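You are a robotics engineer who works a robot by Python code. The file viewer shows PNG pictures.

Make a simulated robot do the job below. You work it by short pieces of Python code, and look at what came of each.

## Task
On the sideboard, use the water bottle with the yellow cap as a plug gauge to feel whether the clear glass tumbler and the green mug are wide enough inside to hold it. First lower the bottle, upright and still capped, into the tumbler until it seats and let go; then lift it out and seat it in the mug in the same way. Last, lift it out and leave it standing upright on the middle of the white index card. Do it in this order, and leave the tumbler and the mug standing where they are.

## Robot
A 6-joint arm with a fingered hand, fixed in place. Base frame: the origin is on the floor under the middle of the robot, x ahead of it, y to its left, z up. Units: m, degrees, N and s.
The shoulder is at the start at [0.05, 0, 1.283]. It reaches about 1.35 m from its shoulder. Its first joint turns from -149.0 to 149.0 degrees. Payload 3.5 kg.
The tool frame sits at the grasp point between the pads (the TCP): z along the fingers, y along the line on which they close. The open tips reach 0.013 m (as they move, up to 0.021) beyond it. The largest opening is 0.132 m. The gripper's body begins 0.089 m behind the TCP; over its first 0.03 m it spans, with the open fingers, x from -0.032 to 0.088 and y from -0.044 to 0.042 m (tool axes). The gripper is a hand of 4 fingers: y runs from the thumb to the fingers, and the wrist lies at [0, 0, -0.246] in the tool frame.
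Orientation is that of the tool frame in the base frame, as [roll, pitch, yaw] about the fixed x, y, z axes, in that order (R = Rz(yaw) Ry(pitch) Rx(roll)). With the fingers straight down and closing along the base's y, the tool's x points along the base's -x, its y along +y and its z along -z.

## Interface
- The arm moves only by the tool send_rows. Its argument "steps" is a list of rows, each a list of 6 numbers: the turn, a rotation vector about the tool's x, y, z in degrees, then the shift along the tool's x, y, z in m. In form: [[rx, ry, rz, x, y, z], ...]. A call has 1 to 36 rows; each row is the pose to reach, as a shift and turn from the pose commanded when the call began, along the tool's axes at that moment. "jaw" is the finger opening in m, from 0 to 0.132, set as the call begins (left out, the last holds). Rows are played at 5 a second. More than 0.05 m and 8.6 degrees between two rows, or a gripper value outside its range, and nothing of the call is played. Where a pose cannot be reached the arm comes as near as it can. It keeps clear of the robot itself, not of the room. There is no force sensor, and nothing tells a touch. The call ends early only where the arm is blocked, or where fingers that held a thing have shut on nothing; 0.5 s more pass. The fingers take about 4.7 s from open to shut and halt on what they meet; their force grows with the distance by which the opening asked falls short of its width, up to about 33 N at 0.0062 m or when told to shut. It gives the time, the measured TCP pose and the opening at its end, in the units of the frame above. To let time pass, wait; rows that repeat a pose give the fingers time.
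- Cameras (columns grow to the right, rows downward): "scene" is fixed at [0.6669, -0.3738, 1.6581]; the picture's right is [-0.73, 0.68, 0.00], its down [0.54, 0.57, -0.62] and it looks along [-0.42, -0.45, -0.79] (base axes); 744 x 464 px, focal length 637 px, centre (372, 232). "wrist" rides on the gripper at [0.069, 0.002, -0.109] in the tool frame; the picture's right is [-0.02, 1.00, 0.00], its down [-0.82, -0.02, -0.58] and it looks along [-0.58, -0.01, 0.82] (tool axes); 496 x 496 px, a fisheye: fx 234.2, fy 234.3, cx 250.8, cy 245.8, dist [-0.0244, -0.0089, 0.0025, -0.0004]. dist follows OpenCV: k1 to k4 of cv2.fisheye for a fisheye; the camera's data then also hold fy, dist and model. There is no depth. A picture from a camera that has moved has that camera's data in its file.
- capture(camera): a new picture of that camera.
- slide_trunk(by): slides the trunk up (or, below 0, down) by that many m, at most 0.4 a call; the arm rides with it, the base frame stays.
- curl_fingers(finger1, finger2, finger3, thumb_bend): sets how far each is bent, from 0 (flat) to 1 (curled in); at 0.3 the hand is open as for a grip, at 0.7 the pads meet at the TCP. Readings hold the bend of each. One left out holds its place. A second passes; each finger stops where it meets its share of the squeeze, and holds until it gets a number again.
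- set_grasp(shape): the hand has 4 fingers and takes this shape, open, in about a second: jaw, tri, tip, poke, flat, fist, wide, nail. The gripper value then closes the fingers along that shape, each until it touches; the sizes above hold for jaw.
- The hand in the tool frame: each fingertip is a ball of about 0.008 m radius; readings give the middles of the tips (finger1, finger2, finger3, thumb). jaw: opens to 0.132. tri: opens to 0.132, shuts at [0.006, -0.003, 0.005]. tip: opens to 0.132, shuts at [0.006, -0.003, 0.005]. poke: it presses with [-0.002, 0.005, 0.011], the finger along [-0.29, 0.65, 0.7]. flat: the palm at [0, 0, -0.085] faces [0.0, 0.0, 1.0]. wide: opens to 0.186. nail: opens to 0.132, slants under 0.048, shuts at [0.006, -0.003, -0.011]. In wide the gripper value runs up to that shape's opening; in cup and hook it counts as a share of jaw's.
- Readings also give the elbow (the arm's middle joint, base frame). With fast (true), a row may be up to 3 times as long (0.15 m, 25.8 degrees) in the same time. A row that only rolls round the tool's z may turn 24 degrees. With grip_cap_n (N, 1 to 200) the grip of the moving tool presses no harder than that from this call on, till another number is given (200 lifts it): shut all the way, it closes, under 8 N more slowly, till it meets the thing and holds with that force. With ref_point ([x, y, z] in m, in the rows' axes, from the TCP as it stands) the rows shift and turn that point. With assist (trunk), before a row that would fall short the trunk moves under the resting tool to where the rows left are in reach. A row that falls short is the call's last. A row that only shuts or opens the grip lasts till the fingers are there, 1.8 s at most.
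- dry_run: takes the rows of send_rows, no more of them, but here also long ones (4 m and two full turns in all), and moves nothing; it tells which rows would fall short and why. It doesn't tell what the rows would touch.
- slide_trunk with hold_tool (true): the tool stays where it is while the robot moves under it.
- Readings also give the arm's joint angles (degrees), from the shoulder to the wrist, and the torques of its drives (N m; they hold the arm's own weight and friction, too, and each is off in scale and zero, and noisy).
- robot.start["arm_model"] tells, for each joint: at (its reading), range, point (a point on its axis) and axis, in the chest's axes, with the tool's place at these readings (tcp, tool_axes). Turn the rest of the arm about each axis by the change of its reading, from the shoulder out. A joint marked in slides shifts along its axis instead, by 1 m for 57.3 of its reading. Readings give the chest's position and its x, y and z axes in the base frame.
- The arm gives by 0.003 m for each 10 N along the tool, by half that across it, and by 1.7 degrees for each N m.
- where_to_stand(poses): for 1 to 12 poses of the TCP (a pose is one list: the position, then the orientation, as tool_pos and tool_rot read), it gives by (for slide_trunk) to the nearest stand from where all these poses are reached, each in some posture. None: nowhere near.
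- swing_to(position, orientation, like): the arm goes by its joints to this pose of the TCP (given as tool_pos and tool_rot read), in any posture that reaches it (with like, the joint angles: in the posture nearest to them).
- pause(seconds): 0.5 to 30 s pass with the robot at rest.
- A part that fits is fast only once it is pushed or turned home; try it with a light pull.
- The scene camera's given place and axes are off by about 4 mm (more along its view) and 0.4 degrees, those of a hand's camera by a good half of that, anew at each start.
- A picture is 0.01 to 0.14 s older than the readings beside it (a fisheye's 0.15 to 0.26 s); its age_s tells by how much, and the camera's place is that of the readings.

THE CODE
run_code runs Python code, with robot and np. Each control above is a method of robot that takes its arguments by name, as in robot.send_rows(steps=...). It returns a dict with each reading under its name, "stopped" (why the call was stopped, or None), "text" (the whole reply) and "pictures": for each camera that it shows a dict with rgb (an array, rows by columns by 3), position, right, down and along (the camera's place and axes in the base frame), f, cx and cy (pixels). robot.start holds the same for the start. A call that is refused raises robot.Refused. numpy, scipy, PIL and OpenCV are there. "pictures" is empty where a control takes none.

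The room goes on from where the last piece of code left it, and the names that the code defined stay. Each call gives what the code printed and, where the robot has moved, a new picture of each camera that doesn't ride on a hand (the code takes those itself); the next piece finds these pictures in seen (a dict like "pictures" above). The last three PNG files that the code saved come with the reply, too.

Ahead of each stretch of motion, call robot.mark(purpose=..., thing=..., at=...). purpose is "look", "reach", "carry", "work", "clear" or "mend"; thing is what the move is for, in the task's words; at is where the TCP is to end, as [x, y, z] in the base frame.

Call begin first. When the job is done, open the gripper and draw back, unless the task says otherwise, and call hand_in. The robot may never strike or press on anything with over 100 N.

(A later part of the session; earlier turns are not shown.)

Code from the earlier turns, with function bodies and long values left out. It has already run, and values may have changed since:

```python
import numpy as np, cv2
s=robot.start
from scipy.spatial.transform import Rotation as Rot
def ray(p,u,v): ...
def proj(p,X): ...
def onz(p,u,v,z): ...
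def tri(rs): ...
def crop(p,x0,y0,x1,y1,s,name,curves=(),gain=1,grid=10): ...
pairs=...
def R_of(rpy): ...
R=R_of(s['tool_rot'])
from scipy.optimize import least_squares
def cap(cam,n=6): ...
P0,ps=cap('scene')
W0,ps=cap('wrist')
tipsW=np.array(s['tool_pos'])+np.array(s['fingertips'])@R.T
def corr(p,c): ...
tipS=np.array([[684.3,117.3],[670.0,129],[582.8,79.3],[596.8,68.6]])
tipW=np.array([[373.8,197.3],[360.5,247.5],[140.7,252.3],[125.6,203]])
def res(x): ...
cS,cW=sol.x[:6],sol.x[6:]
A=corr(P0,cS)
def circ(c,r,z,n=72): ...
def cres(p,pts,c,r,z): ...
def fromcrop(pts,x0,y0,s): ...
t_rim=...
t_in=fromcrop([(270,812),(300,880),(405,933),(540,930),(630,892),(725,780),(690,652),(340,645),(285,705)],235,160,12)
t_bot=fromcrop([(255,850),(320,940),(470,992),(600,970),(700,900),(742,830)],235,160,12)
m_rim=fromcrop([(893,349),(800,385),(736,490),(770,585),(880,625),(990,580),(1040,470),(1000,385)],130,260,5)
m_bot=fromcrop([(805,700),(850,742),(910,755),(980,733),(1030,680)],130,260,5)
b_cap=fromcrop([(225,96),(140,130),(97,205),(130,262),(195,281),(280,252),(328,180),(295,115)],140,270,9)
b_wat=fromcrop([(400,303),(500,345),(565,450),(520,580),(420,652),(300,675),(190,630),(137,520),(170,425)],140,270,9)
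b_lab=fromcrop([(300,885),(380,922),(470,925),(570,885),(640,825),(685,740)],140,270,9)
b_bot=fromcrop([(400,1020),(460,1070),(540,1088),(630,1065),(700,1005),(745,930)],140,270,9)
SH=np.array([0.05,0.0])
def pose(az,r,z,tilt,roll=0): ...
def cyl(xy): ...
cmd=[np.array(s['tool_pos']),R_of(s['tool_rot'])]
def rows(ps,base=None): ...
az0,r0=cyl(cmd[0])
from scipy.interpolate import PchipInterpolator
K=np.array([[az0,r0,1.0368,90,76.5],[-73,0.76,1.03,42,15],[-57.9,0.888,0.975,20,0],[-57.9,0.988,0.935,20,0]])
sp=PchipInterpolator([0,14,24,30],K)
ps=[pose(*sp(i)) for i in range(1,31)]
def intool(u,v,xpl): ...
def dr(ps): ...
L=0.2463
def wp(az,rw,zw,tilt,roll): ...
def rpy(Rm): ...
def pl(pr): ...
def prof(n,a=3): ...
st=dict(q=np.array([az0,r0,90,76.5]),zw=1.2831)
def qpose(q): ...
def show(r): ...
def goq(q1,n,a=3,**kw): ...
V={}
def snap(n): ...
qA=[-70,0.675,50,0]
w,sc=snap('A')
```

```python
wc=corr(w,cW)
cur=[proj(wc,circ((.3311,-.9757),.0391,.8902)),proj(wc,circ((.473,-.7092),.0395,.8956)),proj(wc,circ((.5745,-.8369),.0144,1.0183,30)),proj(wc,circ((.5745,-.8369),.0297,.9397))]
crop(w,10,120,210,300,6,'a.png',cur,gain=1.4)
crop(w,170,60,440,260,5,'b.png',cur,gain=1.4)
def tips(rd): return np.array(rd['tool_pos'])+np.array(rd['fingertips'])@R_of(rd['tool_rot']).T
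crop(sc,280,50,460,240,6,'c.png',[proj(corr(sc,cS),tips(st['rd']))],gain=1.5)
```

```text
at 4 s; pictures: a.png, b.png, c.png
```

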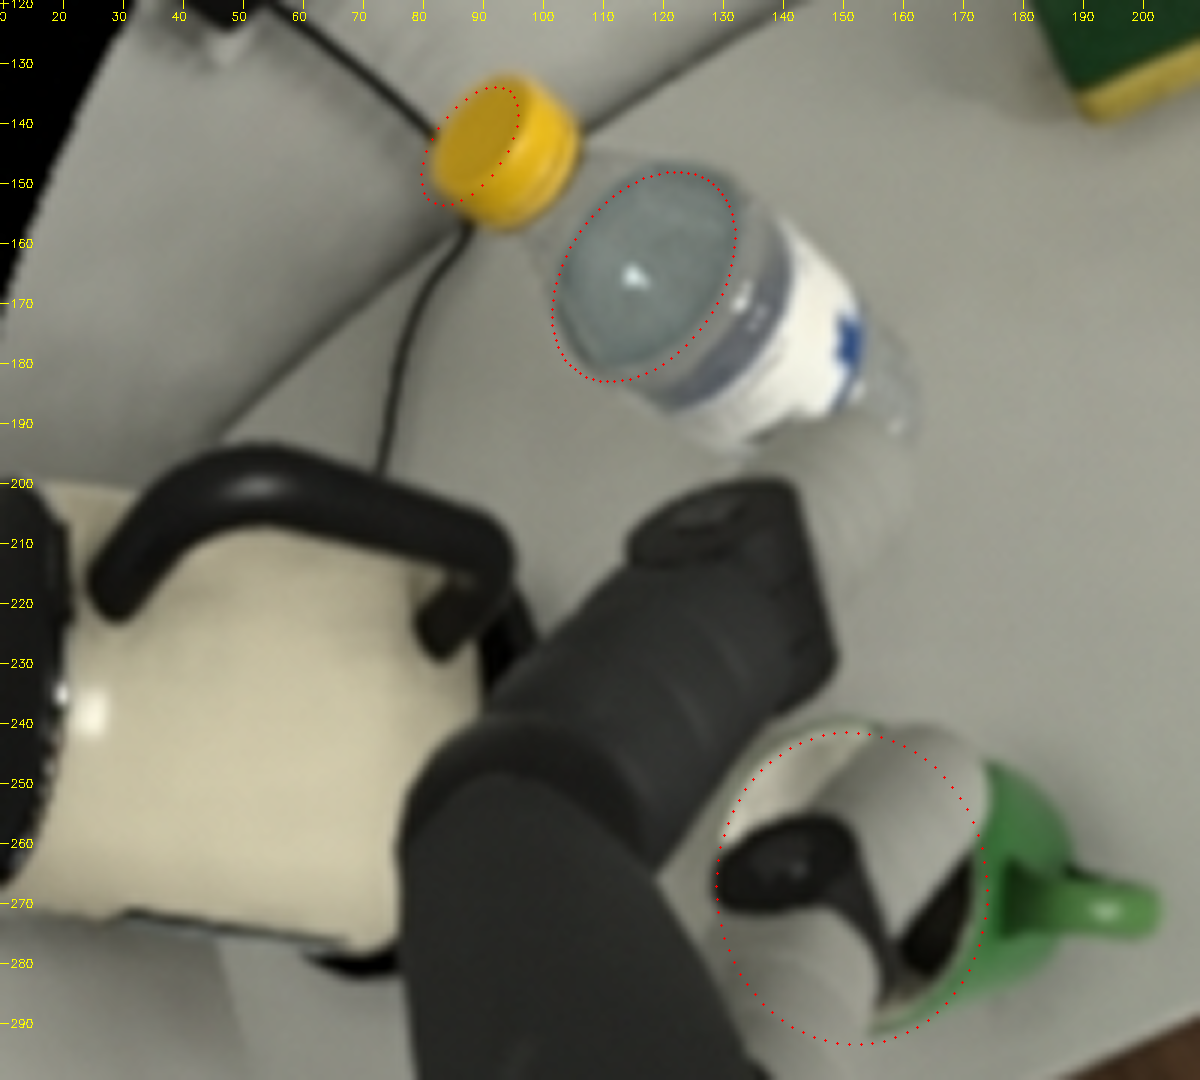

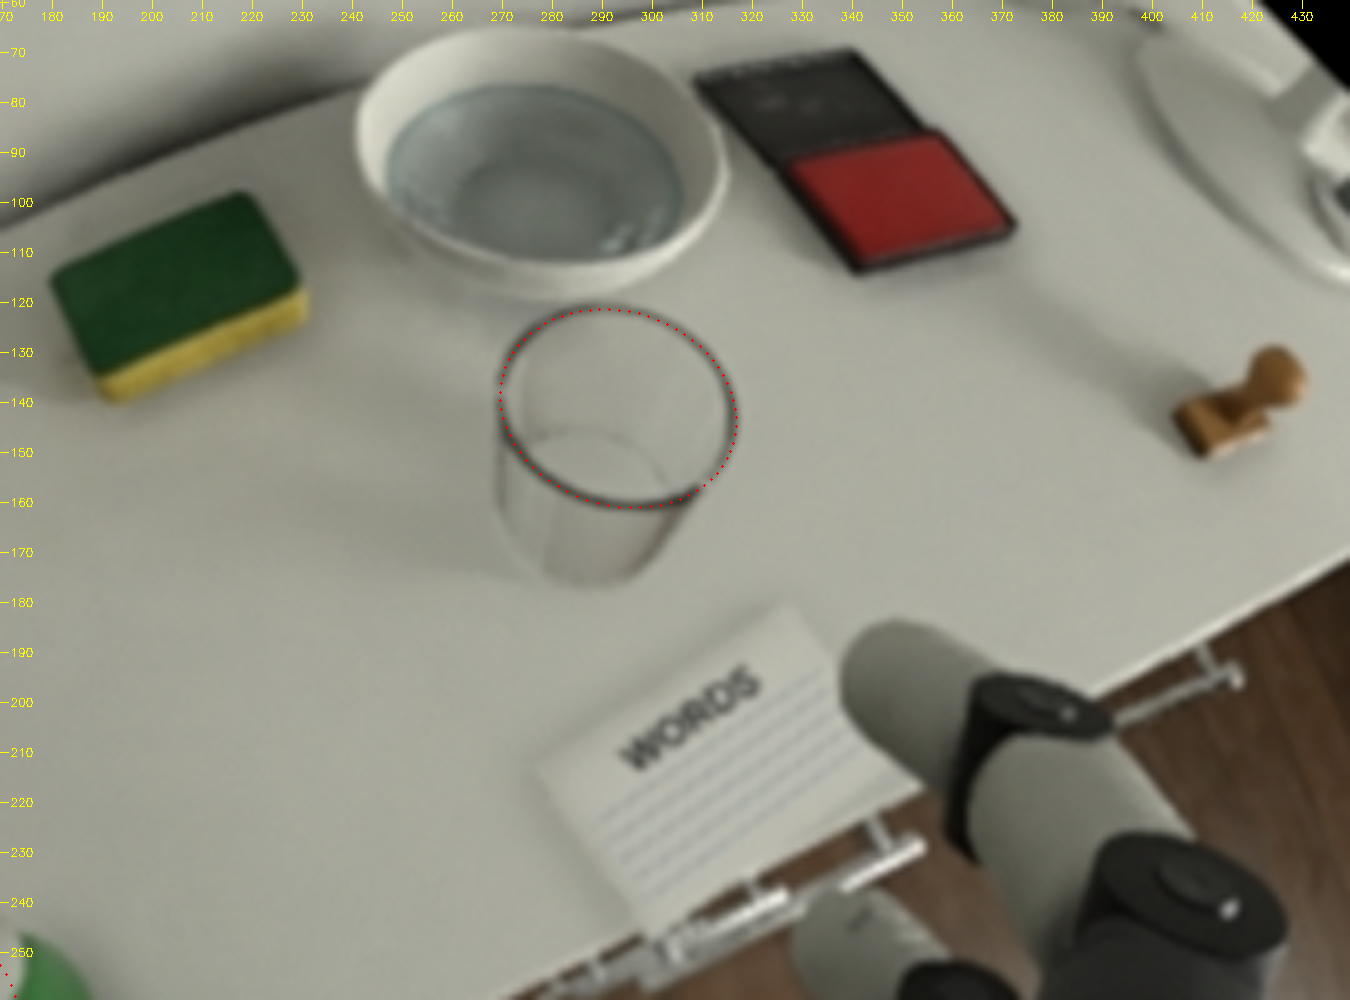

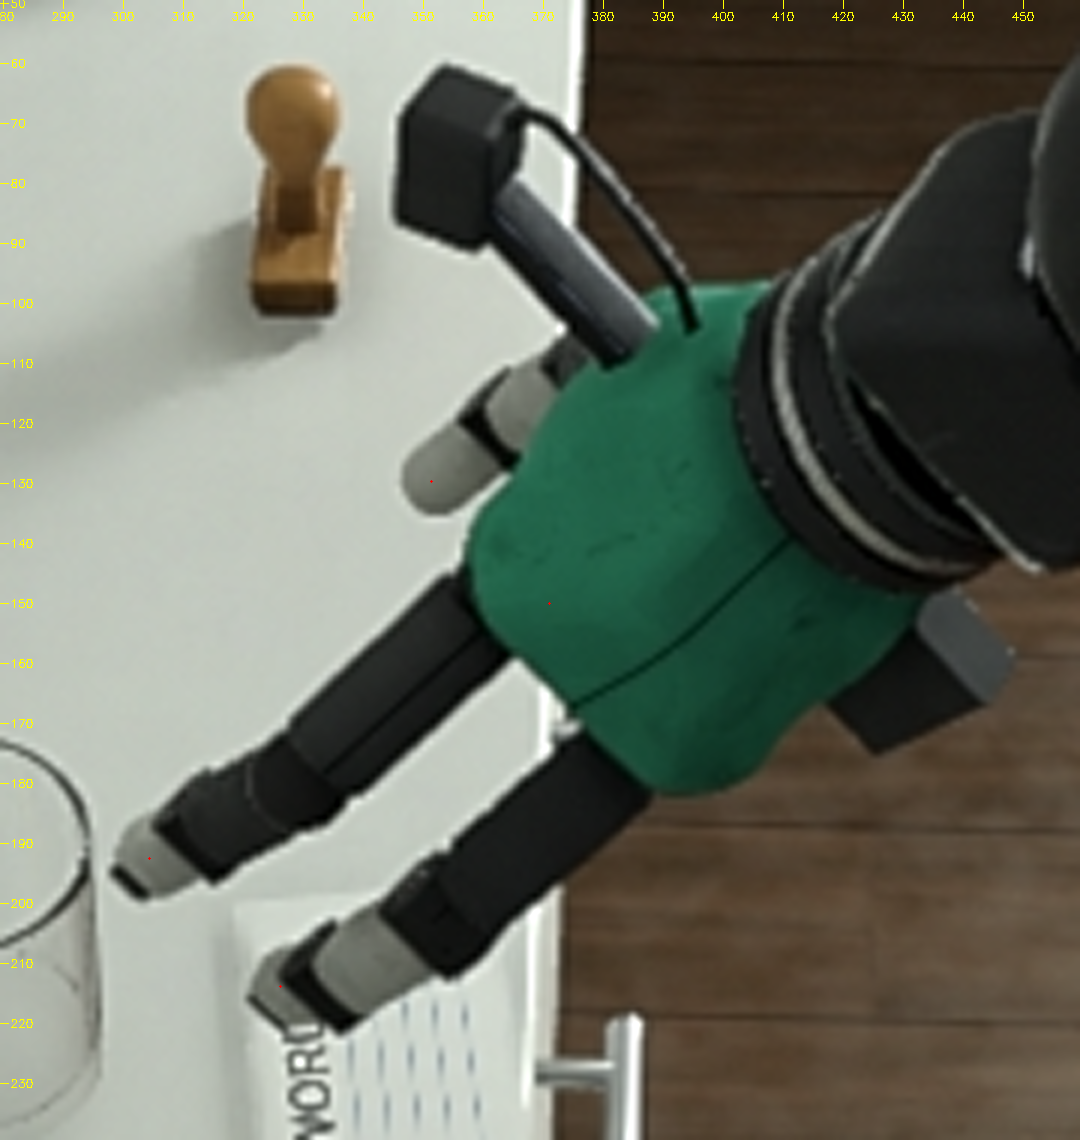

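```python
fa=lambda pts:fromcrop(pts,10,120,6);fb=lambda pts:fromcrop(pts,170,60,5);fc=lambda pts:fromcrop(pts,280,50,6)
PTS={k:[('S',a),('0',b)] for k,(a,b) in pairs.items()}
PTS['knob'].append(('A',fb([(1276,376)])[0]))
PTS['pad near bottom'].append(('A',fb([(858,276)])[0]))
PTS['pad red near'].append(('A',fb([(862,259)])[0]))
PTS['pad red far'].append(('A',fb([(1006,219)])[0]))
PTS['card near-left'].append(('A',fb([(535,768)])[0]))
PTS['card far-left']=[('S',(318.7,200)),('A',fb([(787,601)])[0])]
PTS['card far-right']=[('S',(361.7,196.5)),('A',fb([(925,787)])[0])]
PTS['drawer handle far'].append(('A',fb([(922,845)])[0]))
CIR={'t_rim':[('S',t_rim),('A',fb([(600,308),(530,335),(502,400),(530,463),(630,506),(700,488),(734,420),(695,340)]))],
't_bot':[('S',t_bot),('A',fb([(510,545),(550,580),(595,588),(640,572)]))],
't_in':[('S',t_in),('A',fb([(575,428),(625,443),(660,480),(535,437)]))],
'm_rim':[('S',m_rim),('A',fa([(845,715),(780,737),(735,795),(880,1031),(935,1003),(975,935)]))],
'm_bot':[('S',m_bot),('A',fa([(1030,783),(1060,825),(1050,950),(1020,975)]))],
'b_cap':[('S',b_cap),('A',fa([(500,76),(460,100),(433,150),(440,186),(480,180),(520,135),(528,95)]))],
'b_wat':[('S',b_wat),('A',fa([(680,163),(610,190),(562,270),(570,345),(620,367),(690,330),(735,250),(725,185)]))],
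'b_lab':[('S',b_lab)],'b_bot':[('S',b_bot)]}
TIPS=[('S',tipsW,tipS),('0',tipsW,tipW),('S',tips(V['A']['rd'])[[0,3]],fc([(437,480),(153,858)])),('A',tips(V['A']['rd'])[[0]],fb([(903,685)]))]
names=['ZT','tx','ty','tr','tz','trb','tri','tzi','mx','my','mr','mz','mrb','bx','by','cr','cz','br','wr','wz','lz']
g0=[.8,.3311,-.9757,.0391,.8902,.0354,.0323,.8077,.473,-.7092,.0395,.8956,.0361,.5745,-.8369,.0144,1.0183,.0315,.0297,.9397,.8628]
def geo(g):
    return {'t_rim':((g['tx'],g['ty']),g['tr'],g['tz']),'t_bot':((g['tx'],g['ty']),g['trb'],g['ZT']),'t_in':((g['tx'],g['ty']),g['tri'],g['tzi']),
    'm_rim':((g['mx'],g['my']),g['mr'],g['mz']),'m_bot':((g['mx'],g['my']),g['mrb'],g['ZT']+.003),
    'b_cap':((g['bx'],g['by']),g['cr'],g['cz']),'b_wat':((g['bx'],g['by']),g['wr'],g['wz']),'b_lab':((g['bx'],g['by']),g['br'],g['lz']),'b_bot':((g['bx'],g['by']),g['br'],g['ZT']+.007)}
def bundle(views):
    def cams(x):
        C={'S':corr(P0,x[:6])}
        for i,v in enumerate(views):C[v]=corr(V[v]['w'],x[6:12]+x[12+6*i:18+6*i])
        return C
    n=12+6*len(views)
    def res(x,pr=False):
        C=cams(x);g=dict(zip(names,x[n:]/1000));G=geo(g)
        r=[x[:6]/[.4,.4,.4,4,4,6],x[6:12]/[.25,.25,.25,2.2,2.2,3],x[12:n]/np.tile([.1,.1,.1,.5,.5,.5],len(views))]
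        for c,X,uv in TIPS:r.append((proj(C[c],X)-uv).ravel()/(0.7 if c=='S' else 1.2))
        for k,ob in PTS.items():
            X,e=tri([ray(C[c],*uv) for c,uv in ob])
            for c,uv in ob:r.append((proj(C[c],X)[0]-uv)/0.7)
        for k,ob in CIR.items():
            for c,uv in ob:
                r.append(cres(C[c],uv,*G[k])/0.8)
                if pr:print(k,c,r[-1].round(1))
        return np.concatenate(r)
    so=least_squares(res,np.r_[cS,cW,np.zeros(n-12),np.array(g0)*1000],loss='soft_l1')
    sd=np.sqrt(np.diag(np.linalg.inv(so.jac.T@so.jac)));res(so.x,True)
    print(so.x[:n].round(2));g=dict(zip(names,so.x[n:]/1000));print({k:(round(float(v),4),round(float(e),1)) for (k,v),e in zip(g.items(),sd[n:])})
    return so.x[:6],so.x[6:12],g,cams(so.x)
cS,cW,G,C=bundle(['0','A'])
print('kettle',tri([ray(C['S'],155,398),ray(C['A'],51,200.5)]),tri([ray(C['S'],181,428),ray(C['A'],90,211)]))
rd=V['A']['rd'];Rt=R_of(rd['tool_rot'])
for uv in[(448,159),(444,167),(426,175),(439,148),(452,144)]:
    o,d=ray(C['S'],*uv);o=Rt.T@(o-rd['tool_pos']);d=Rt.T@d;print((o+d*(-0.004-o[1])/d[1]).round(3))
```

```text
t_rim S [ 1.2  0.8 -0.8 -0.9  0.4  0.7 -0.7 -1.4  0.1  0.3 -0.3  0.6]
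t_rim A [-0.9 -1.4 -0.4  0.9  0.9  1.2 -0.4 -0.1]
t_bot S [1.7 0.3 0.1 0.3 0.3 0.8]
t_bot A [-0.3 -0.6 -1.2 -1.3]
t_in S [-0.2  1.2  0.3 -0.6 -0.7  0.7 -0.3 -1.4 -0.5]
t_in A [ 2.   0.  -0.6  3.2]
m_rim S [-0.2 -1.8 -0.1  0.7 -0.4 -1.2  0.   0.6]
m_rim A [ 1.6  1.  -1.   0.4  0.6 -0.6]
m_bot S [-0.   0.2  0.  -0.3  0.5]
m_bot A [ 0.2 -1.   0.2 -0. ]
b_cap S [ 0.4  0.3  0.3 -0.7 -0.6  0.1  1.   0.3]
b_cap A [-0.1 -0.1 -0.6 -0.5 -0.6  0.5  0.3]
b_wat S [ 0.5 -1.3  0.1  0.9  0.5  0.7  0.1  0.8  0.2]
b_wat A [-1.   0.5 -0.4  0.  -0.1 -0.5 -0.6 -1. ]
b_lab S [ 1.4  0.5  0.1 -0.6 -0.3  0.4]
b_bot S [-3.2 -1.4  0.5  1.2 -0.1 -0.3]
[-0.68  0.05 -0.05 -5.31  1.26  2.66 -0.34  0.24 -0.09  1.04  2.02 -1.65
  0.01 -0.04  0.02  0.15 -0.07  0.01 -0.04  0.08 -0.04 -0.09  0.16 -0.05]
{'ZT': (0.7967, 2.5), 'tx': (0.3306, 1.0), 'ty': (-0.9766, 1.8), 'tr': (0.0391, 0.3), 'tz': (0.8883, 2.1), 'trb': (0.0342, 0.9), 'tri': (0.0325, 0.3), 'tzi': (0.8065, 2.5), 'mx': (0.4734, 0.9), 'my': (-0.7102, 1.0), 'mr': (0.0397, 0.3), 'mz': (0.8948, 1.9), 'mrb': (0.0357, 0.5), 'bx': (0.5746, 1.2), 'by': (-0.839, 1.0), 'cr': (0.0144, 0.2), 'cz': (1.0157, 1.2), 'br': (0.0323, 0.8), 'wr': (0.0295, 0.3), 'wz': (0.9375, 1.4), 'lz': (0.8616, 2.5)}
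kettle (array([ 0.65117755, -0.74831101,  0.98073242]), [np.float64(0.0005514512067806762), np.float64(0.0005514512067808337)]) (array([ 0.64626322, -0.75174353,  0.87533709]), [np.float64(0.001221162085269192), np.float64(0.0012211620852691546)])
[-0.047 -0.004 -0.145]
[-0.054 -0.004 -0.133]
[-0.053 -0.004 -0.103]
[-0.031 -0.004 -0.146]
[-0.034 -0.004 -0.164]
at 4 s; pictures: none, as the robot has not moved
```

```python
bxy=(G['bx'],G['by'])
crop(V['A']['w'],75,125,170,205,12,'a.png',[proj(C['A'],circ(bxy,.031,z,48)) for z in(0.92,0.94,0.96)],gain='auto')
crop(P0,140,270,235,400,9,'b.png',[proj(C['S'],circ(bxy,.031,z,48)) for z in(0.81,0.94,0.96)],gain='auto')
crop(P0,265,315,355,420,10,'c.png',[proj(C['S'],circ((G['mx'],G['my']),r_,z,48)) for r_,z in((.036,G['mz']),(.033,.805))],gain=2)
```

```text
at 4 s; pictures: a.png, b.png, c.png
```

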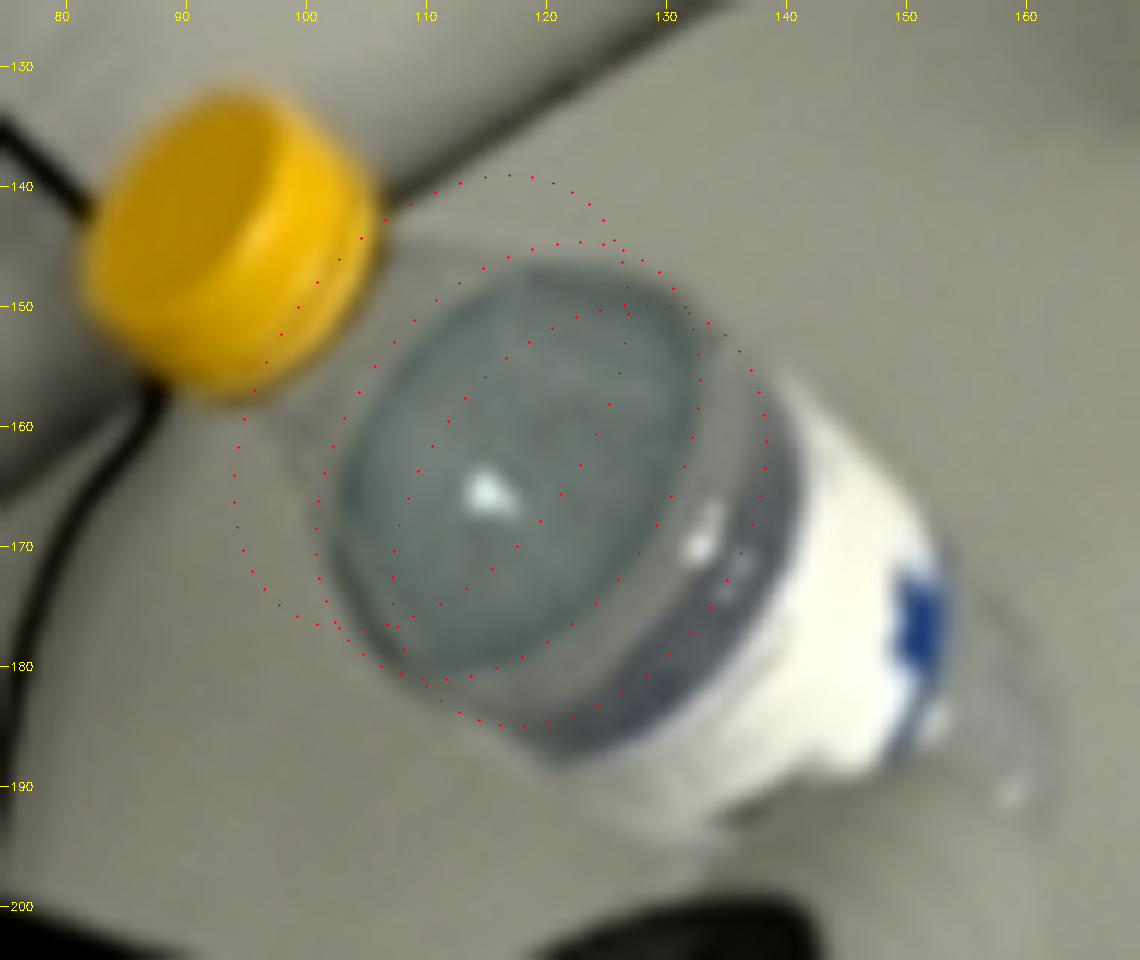

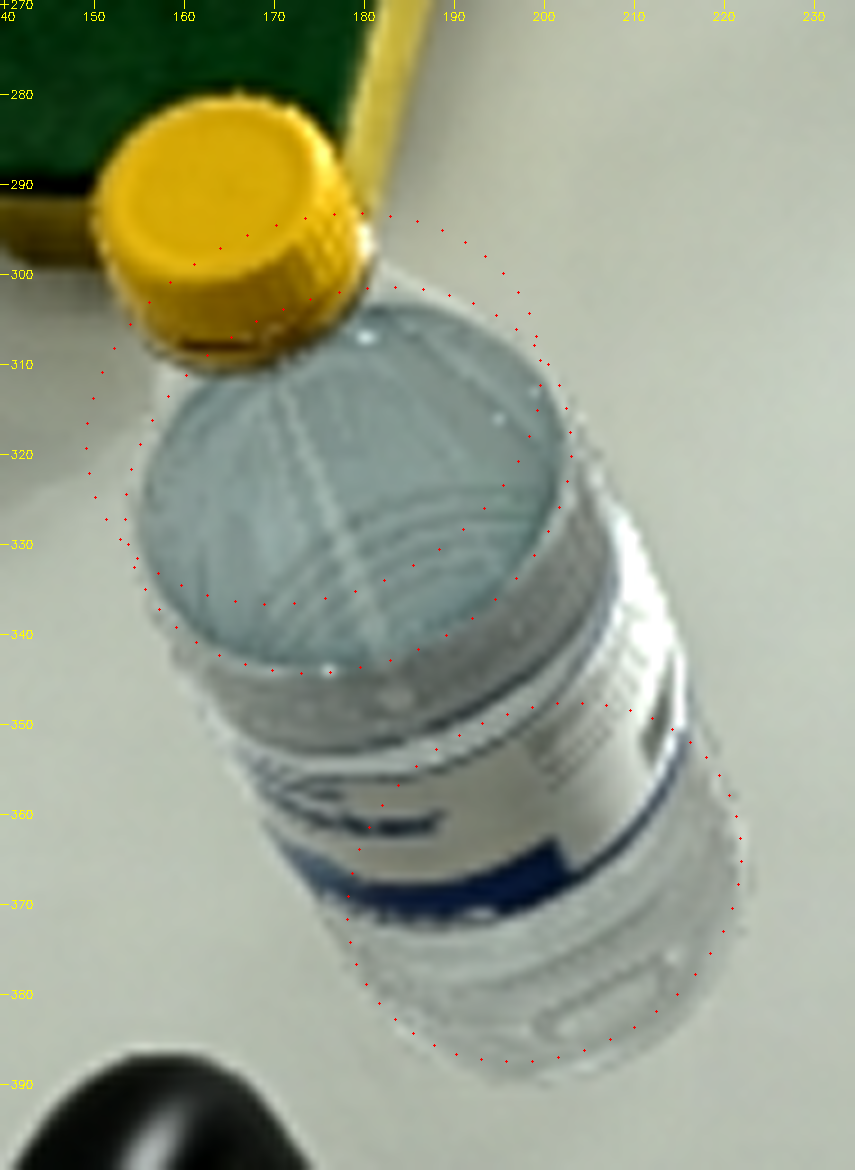

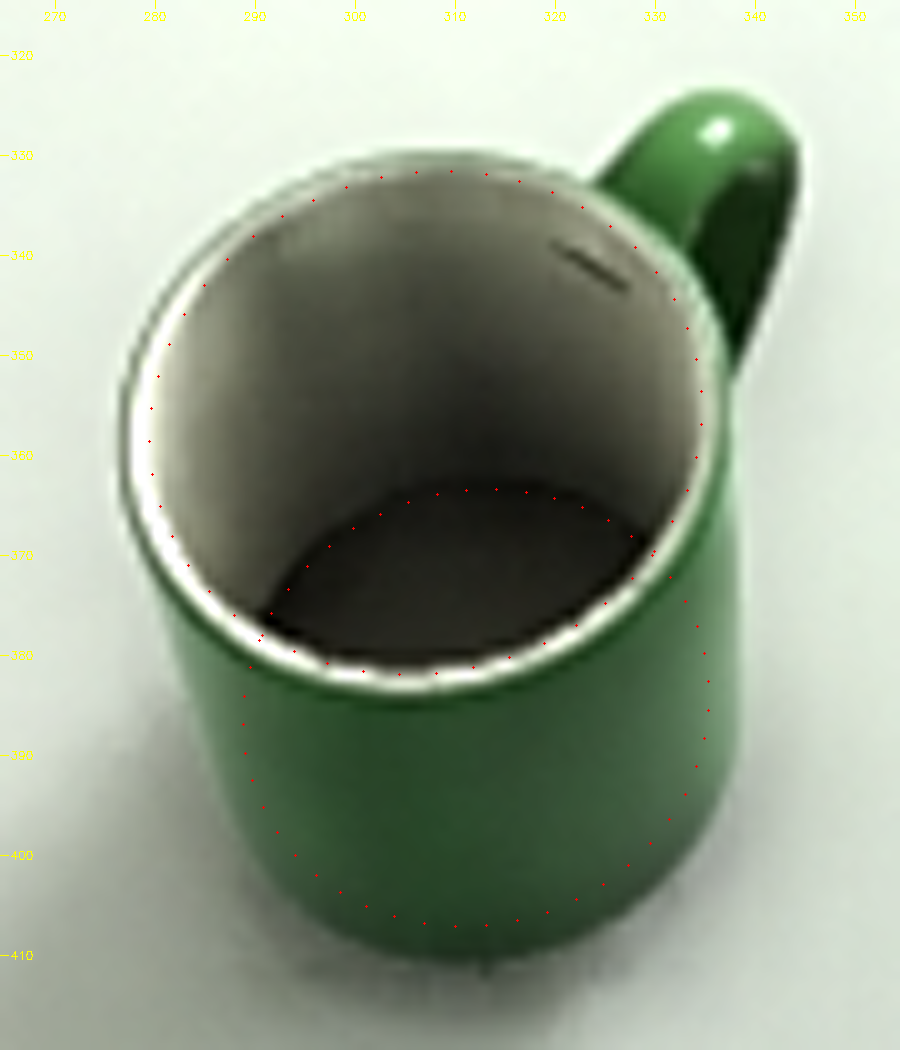

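```python
TILT=25
def qfor(xy,dz=0.0035):
    az,r=cyl(xy);return np.array([az,r-(L+dz)*np.cos(np.radians(TILT)),TILT,0])
qB=qfor(bxy);print(qB)
robot.mark(purpose='reach',thing='water bottle with the yellow cap',at=[float(v) for v in np.r_[qpose(qB)[0][:2],0.922]])
r=goq(qB,9)
w,sc=snap('B')
wc=corr(w,cW);GG=geo(G)
crop(w,170,220,430,380,5,'a.png',[proj(wc,circ(*GG[k],40)) for k in('b_cap','b_wat','t_rim','m_rim')],gain=1.4)
```

```text
[-57.98527348   0.76312045  25.           0.        ]
aim [ 0.5729 -0.8363  1.179 ] [180.   -65.   -57.99]
stopped None
clock 6.5
tool_pos [0.5719, -0.8345, 1.1796]
tool_rot [180.0, -64.6, -57.8]
opening 0.0988
bend [0.4, 0.4, 0.4, 0.41]
fingertips [[0.018, 0.0581, 0.0055], [-0.0178, 0.0575, 0.0052], [-0.0177, -0.0585, 0.0053], [0.0183, -0.0579, 0.0053]]
joint angles [58.1, 0.0, 8.1, 8.1, 0.4, -25.4, 89.5]
joint torques [0.16, 0.06, -0.26, 0.4, 0.01, 0.98, 0.01]
chest position [-0.0007, -0.0003, 1.2842]
at 6 s; pictures: scene, w.png, a.png
```

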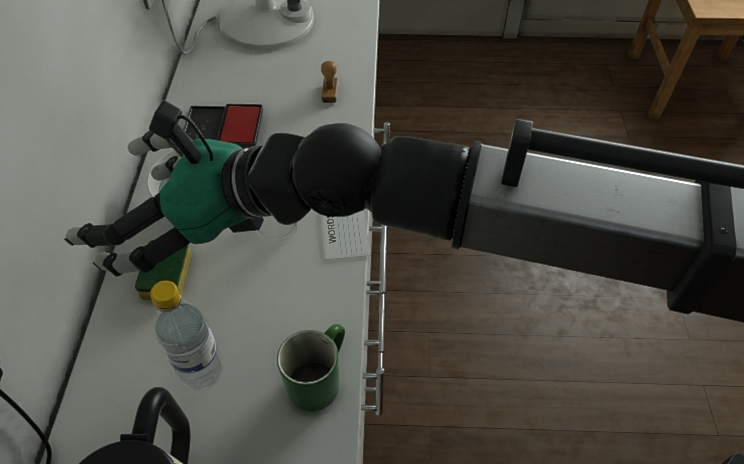

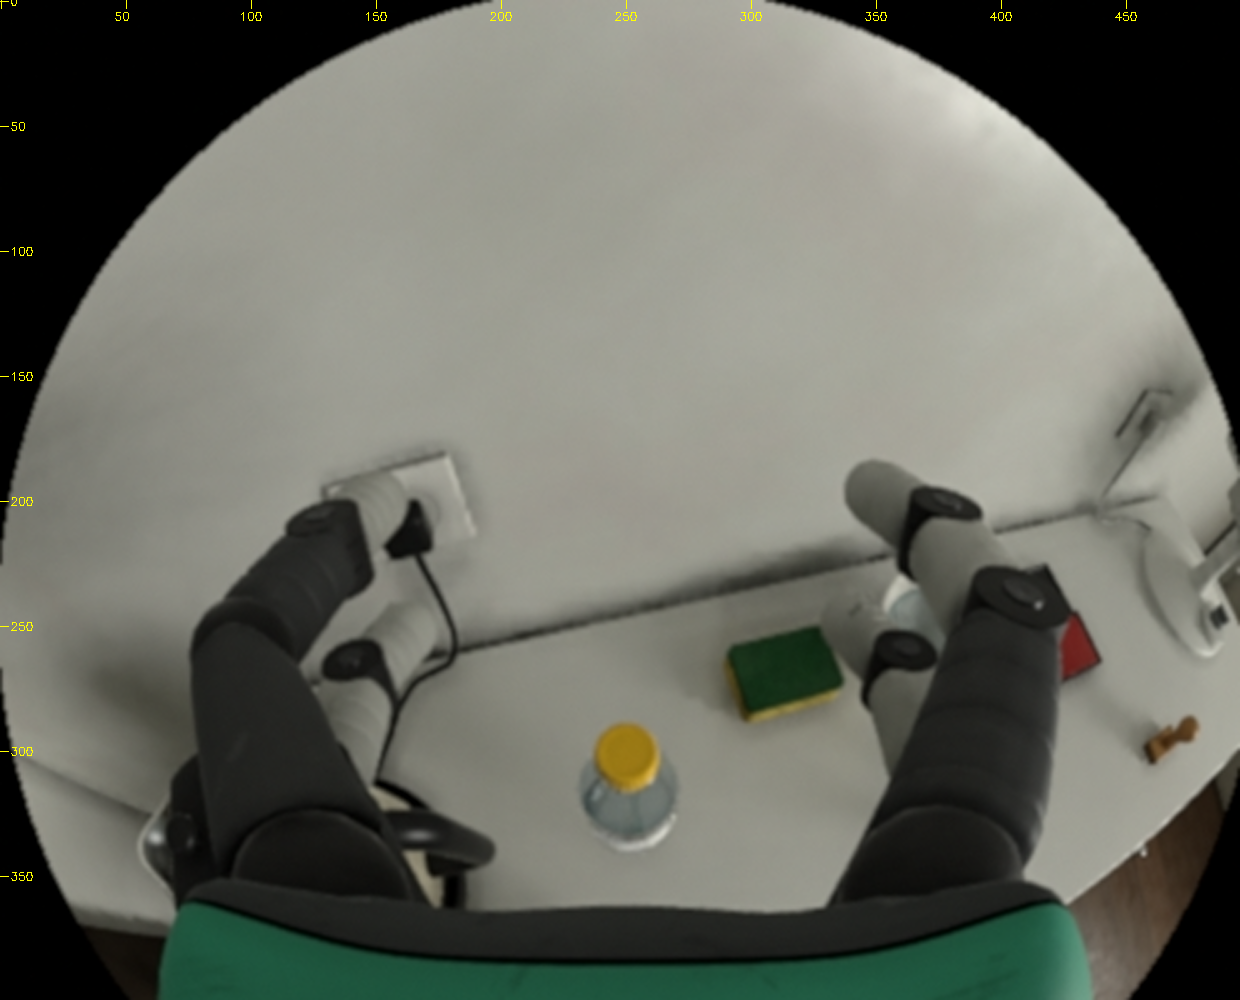

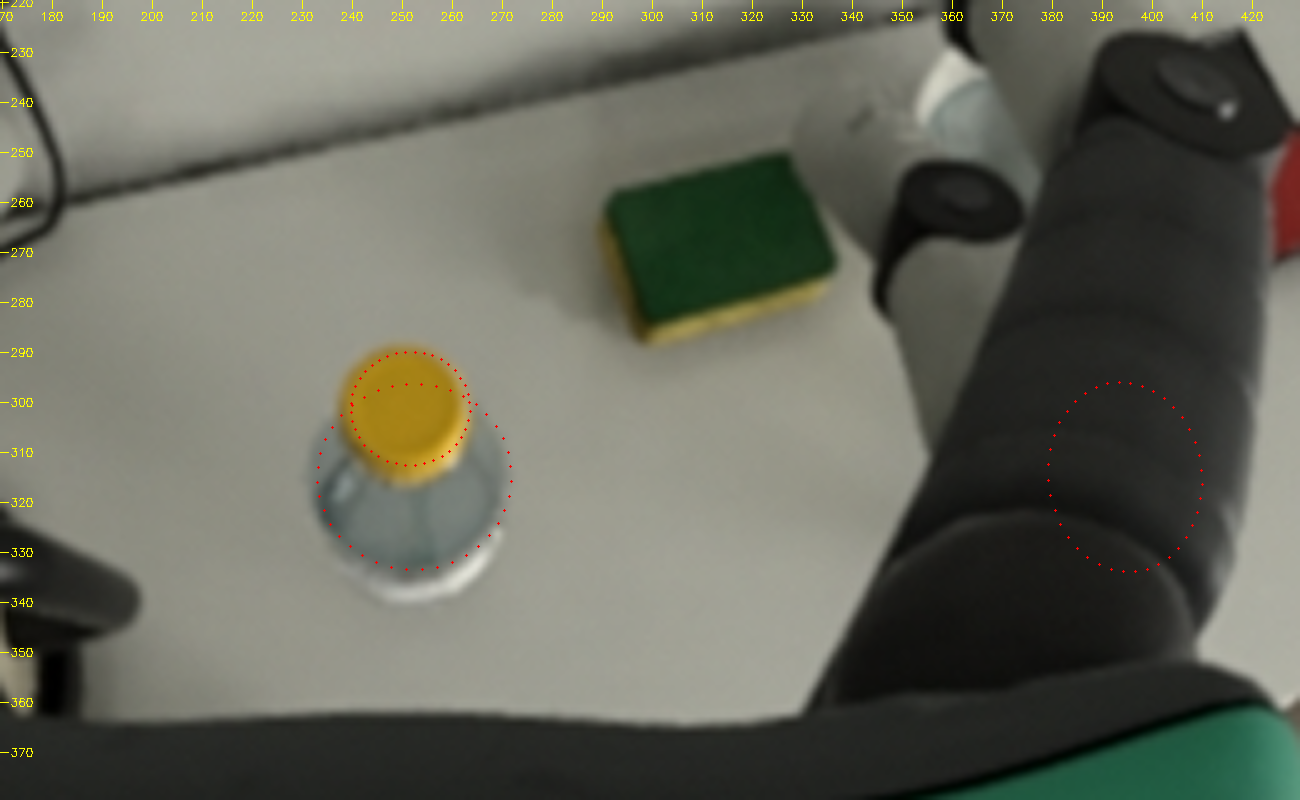

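```python
def trunk(by):
    r=robot.slide_trunk(by=float(by));st['zw']+=by;show(r);return r
r=trunk(0.9221-1.1796)
w,sc=snap('C')
wc=corr(w,cW)
crop(w,100,0,400,380,3,'a.png',[proj(wc,circ(*GG[k],60)) for k in('b_cap','b_wat','b_lab','b_bot')]+[proj(wc,tips(st['rd']))],gain=1.4)
crop(sc,120,230,420,430,4,'b.png',[proj(C['S'],tips(st['rd']))],gain=1.4)
```

```text
stopped None
clock 9.9
tool_pos [0.5715, -0.836, 0.9214]
tool_rot [-179.7, -65.0, -58.0]
opening 0.0988
bend [0.4, 0.4, 0.4, 0.41]
fingertips [[0.018, 0.0581, 0.0055], [-0.0178, 0.0575, 0.0052], [-0.0177, -0.0585, 0.0053], [0.0183, -0.0579, 0.0053]]
joint angles [58.1, 0.0, 8.1, 8.1, 0.7, -25.1, 89.3]
joint torques [0.19, 0.06, 0.23, 0.3, 0.03, 0.82, 0.01]
chest position [0.0003, 0.0002, 1.0267]
at 10 s; pictures: scene, w.png, a.png, b.png
```

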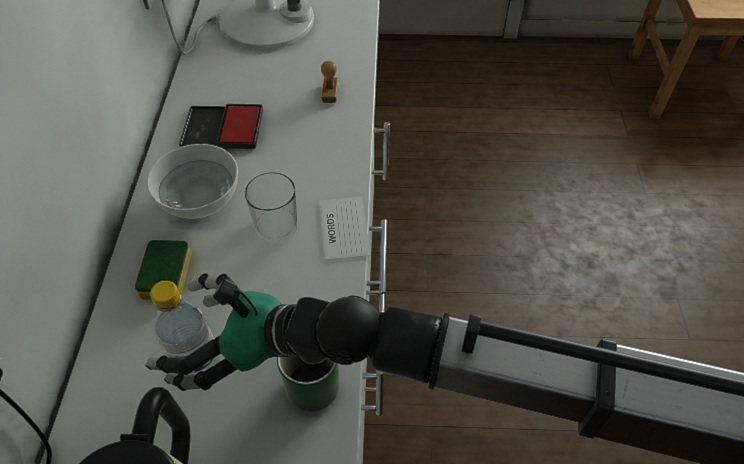

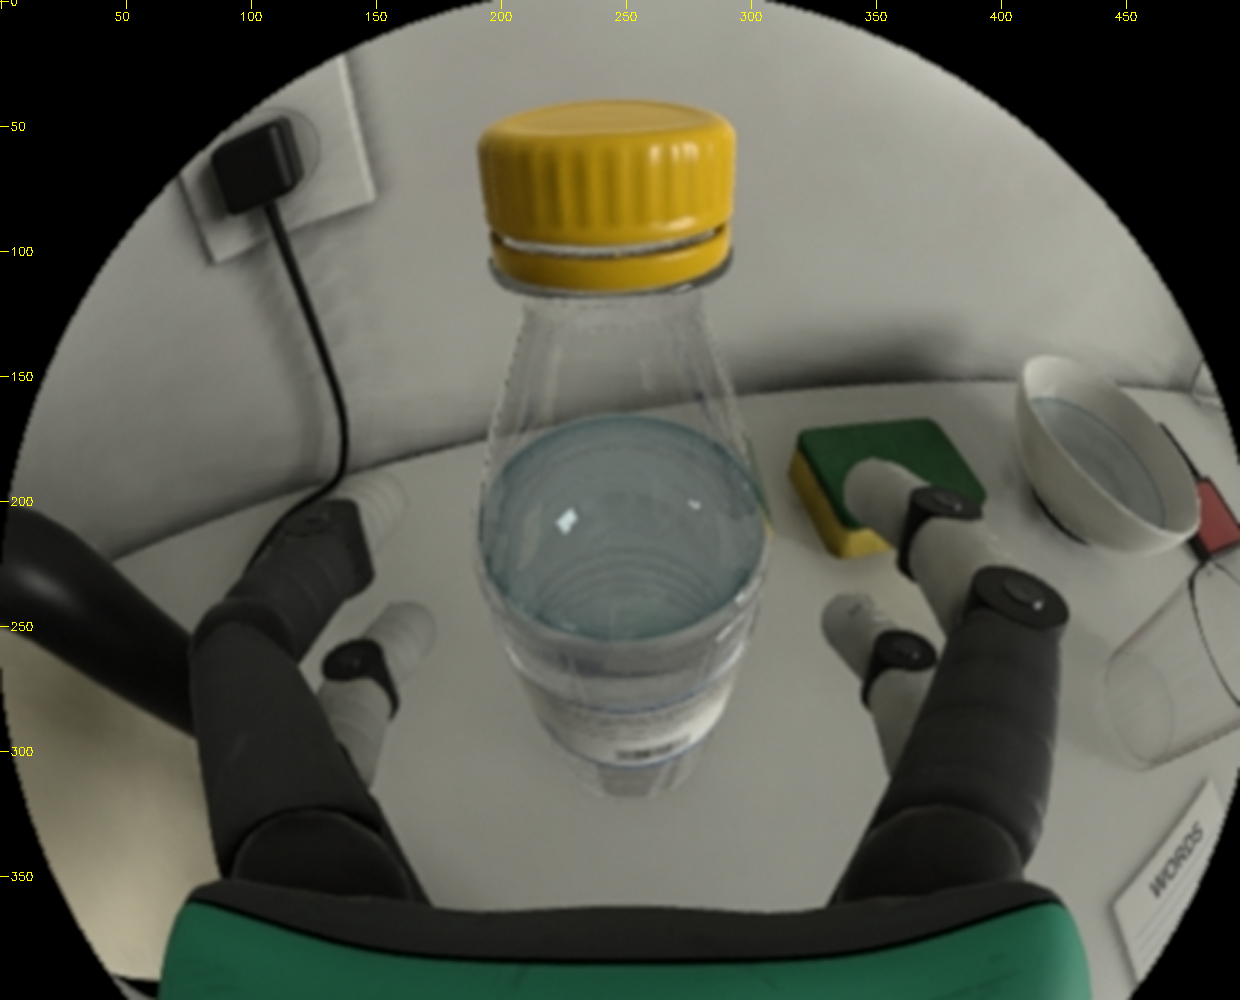

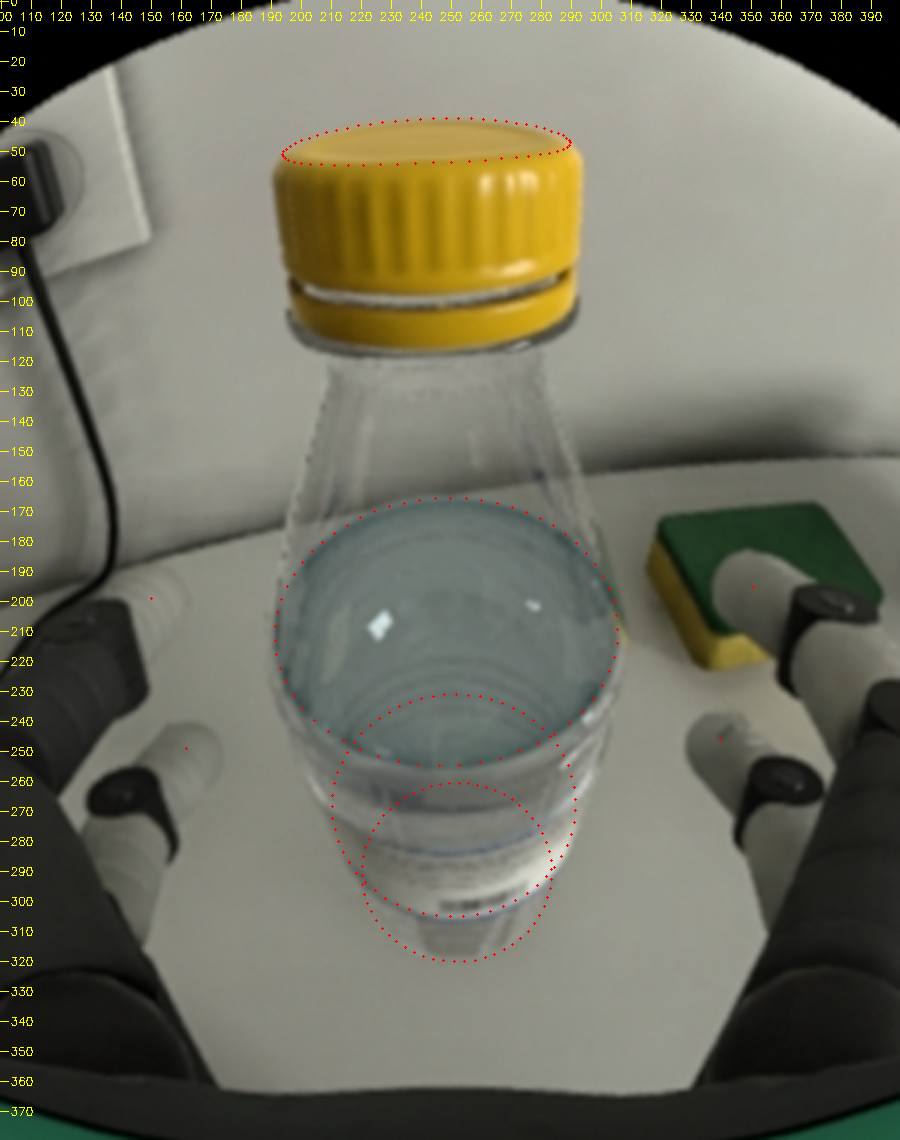

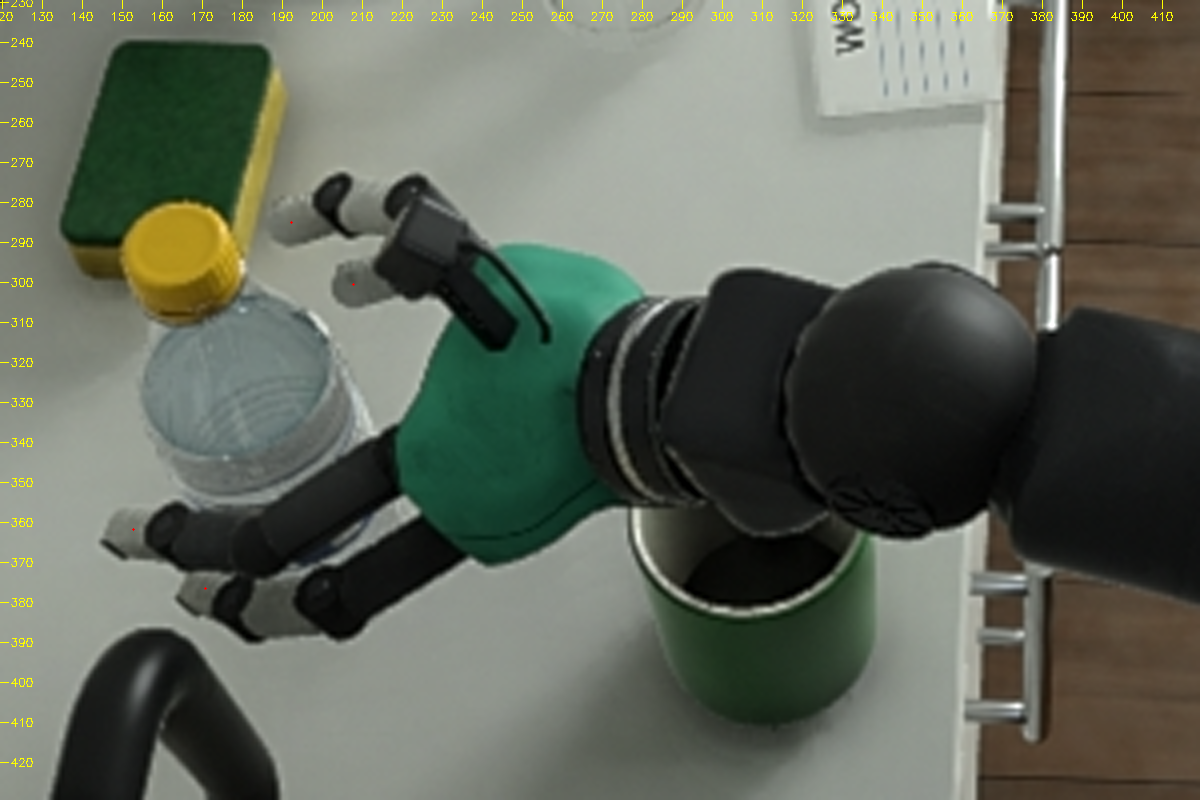

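```python
robot.mark(purpose='reach',thing='water bottle with the yellow cap',at=[0.5729,-0.8363,0.922])
q1=st['q']+[0.05,0.001,0,0]
rw=rows([qpose(q1)],qpose(st['q']))
r=robot.send_rows(steps=rw*9,jaw=0.048,grip_cap_n=24);st['q']=q1;show(r)
w,sc=snap('D')
wc=corr(w,cW)
crop(w,100,0,400,380,3,'a.png',[proj(wc,circ(*GG[k],60)) for k in('b_cap','b_wat','b_lab','b_bot')]+[proj(wc,tips(st['rd']))],gain=1.4)
crop(sc,120,260,270,410,7,'b.png',[proj(C['S'],tips(st['rd']))]+[proj(C['S'],circ(*GG[k],40)) for k in('b_cap','b_wat')],gain=1.4)
```

```text
stopped None
clock 11.7
tool_pos [0.573, -0.8359, 0.9215]
tool_rot [180.0, -64.8, -57.8]
opening 0.0532
bend [0.57, 0.56, 0.53, 0.52]
fingertips [[0.0183, 0.0302, 0.0041], [-0.0183, 0.0319, 0.0051], [-0.0176, -0.0359, 0.0047], [0.0191, -0.0353, 0.0046]]
joint angles [58.1, 0.0, 8.1, 8.1, 0.6, -25.1, 89.4]
joint torques [-1.13, 0.06, -0.8, -0.61, 0.2, 0.74, 0.03]
chest position [0.0003, 0.0002, 1.0267]
at 12 s; pictures: scene, w.png, a.png, b.png
```

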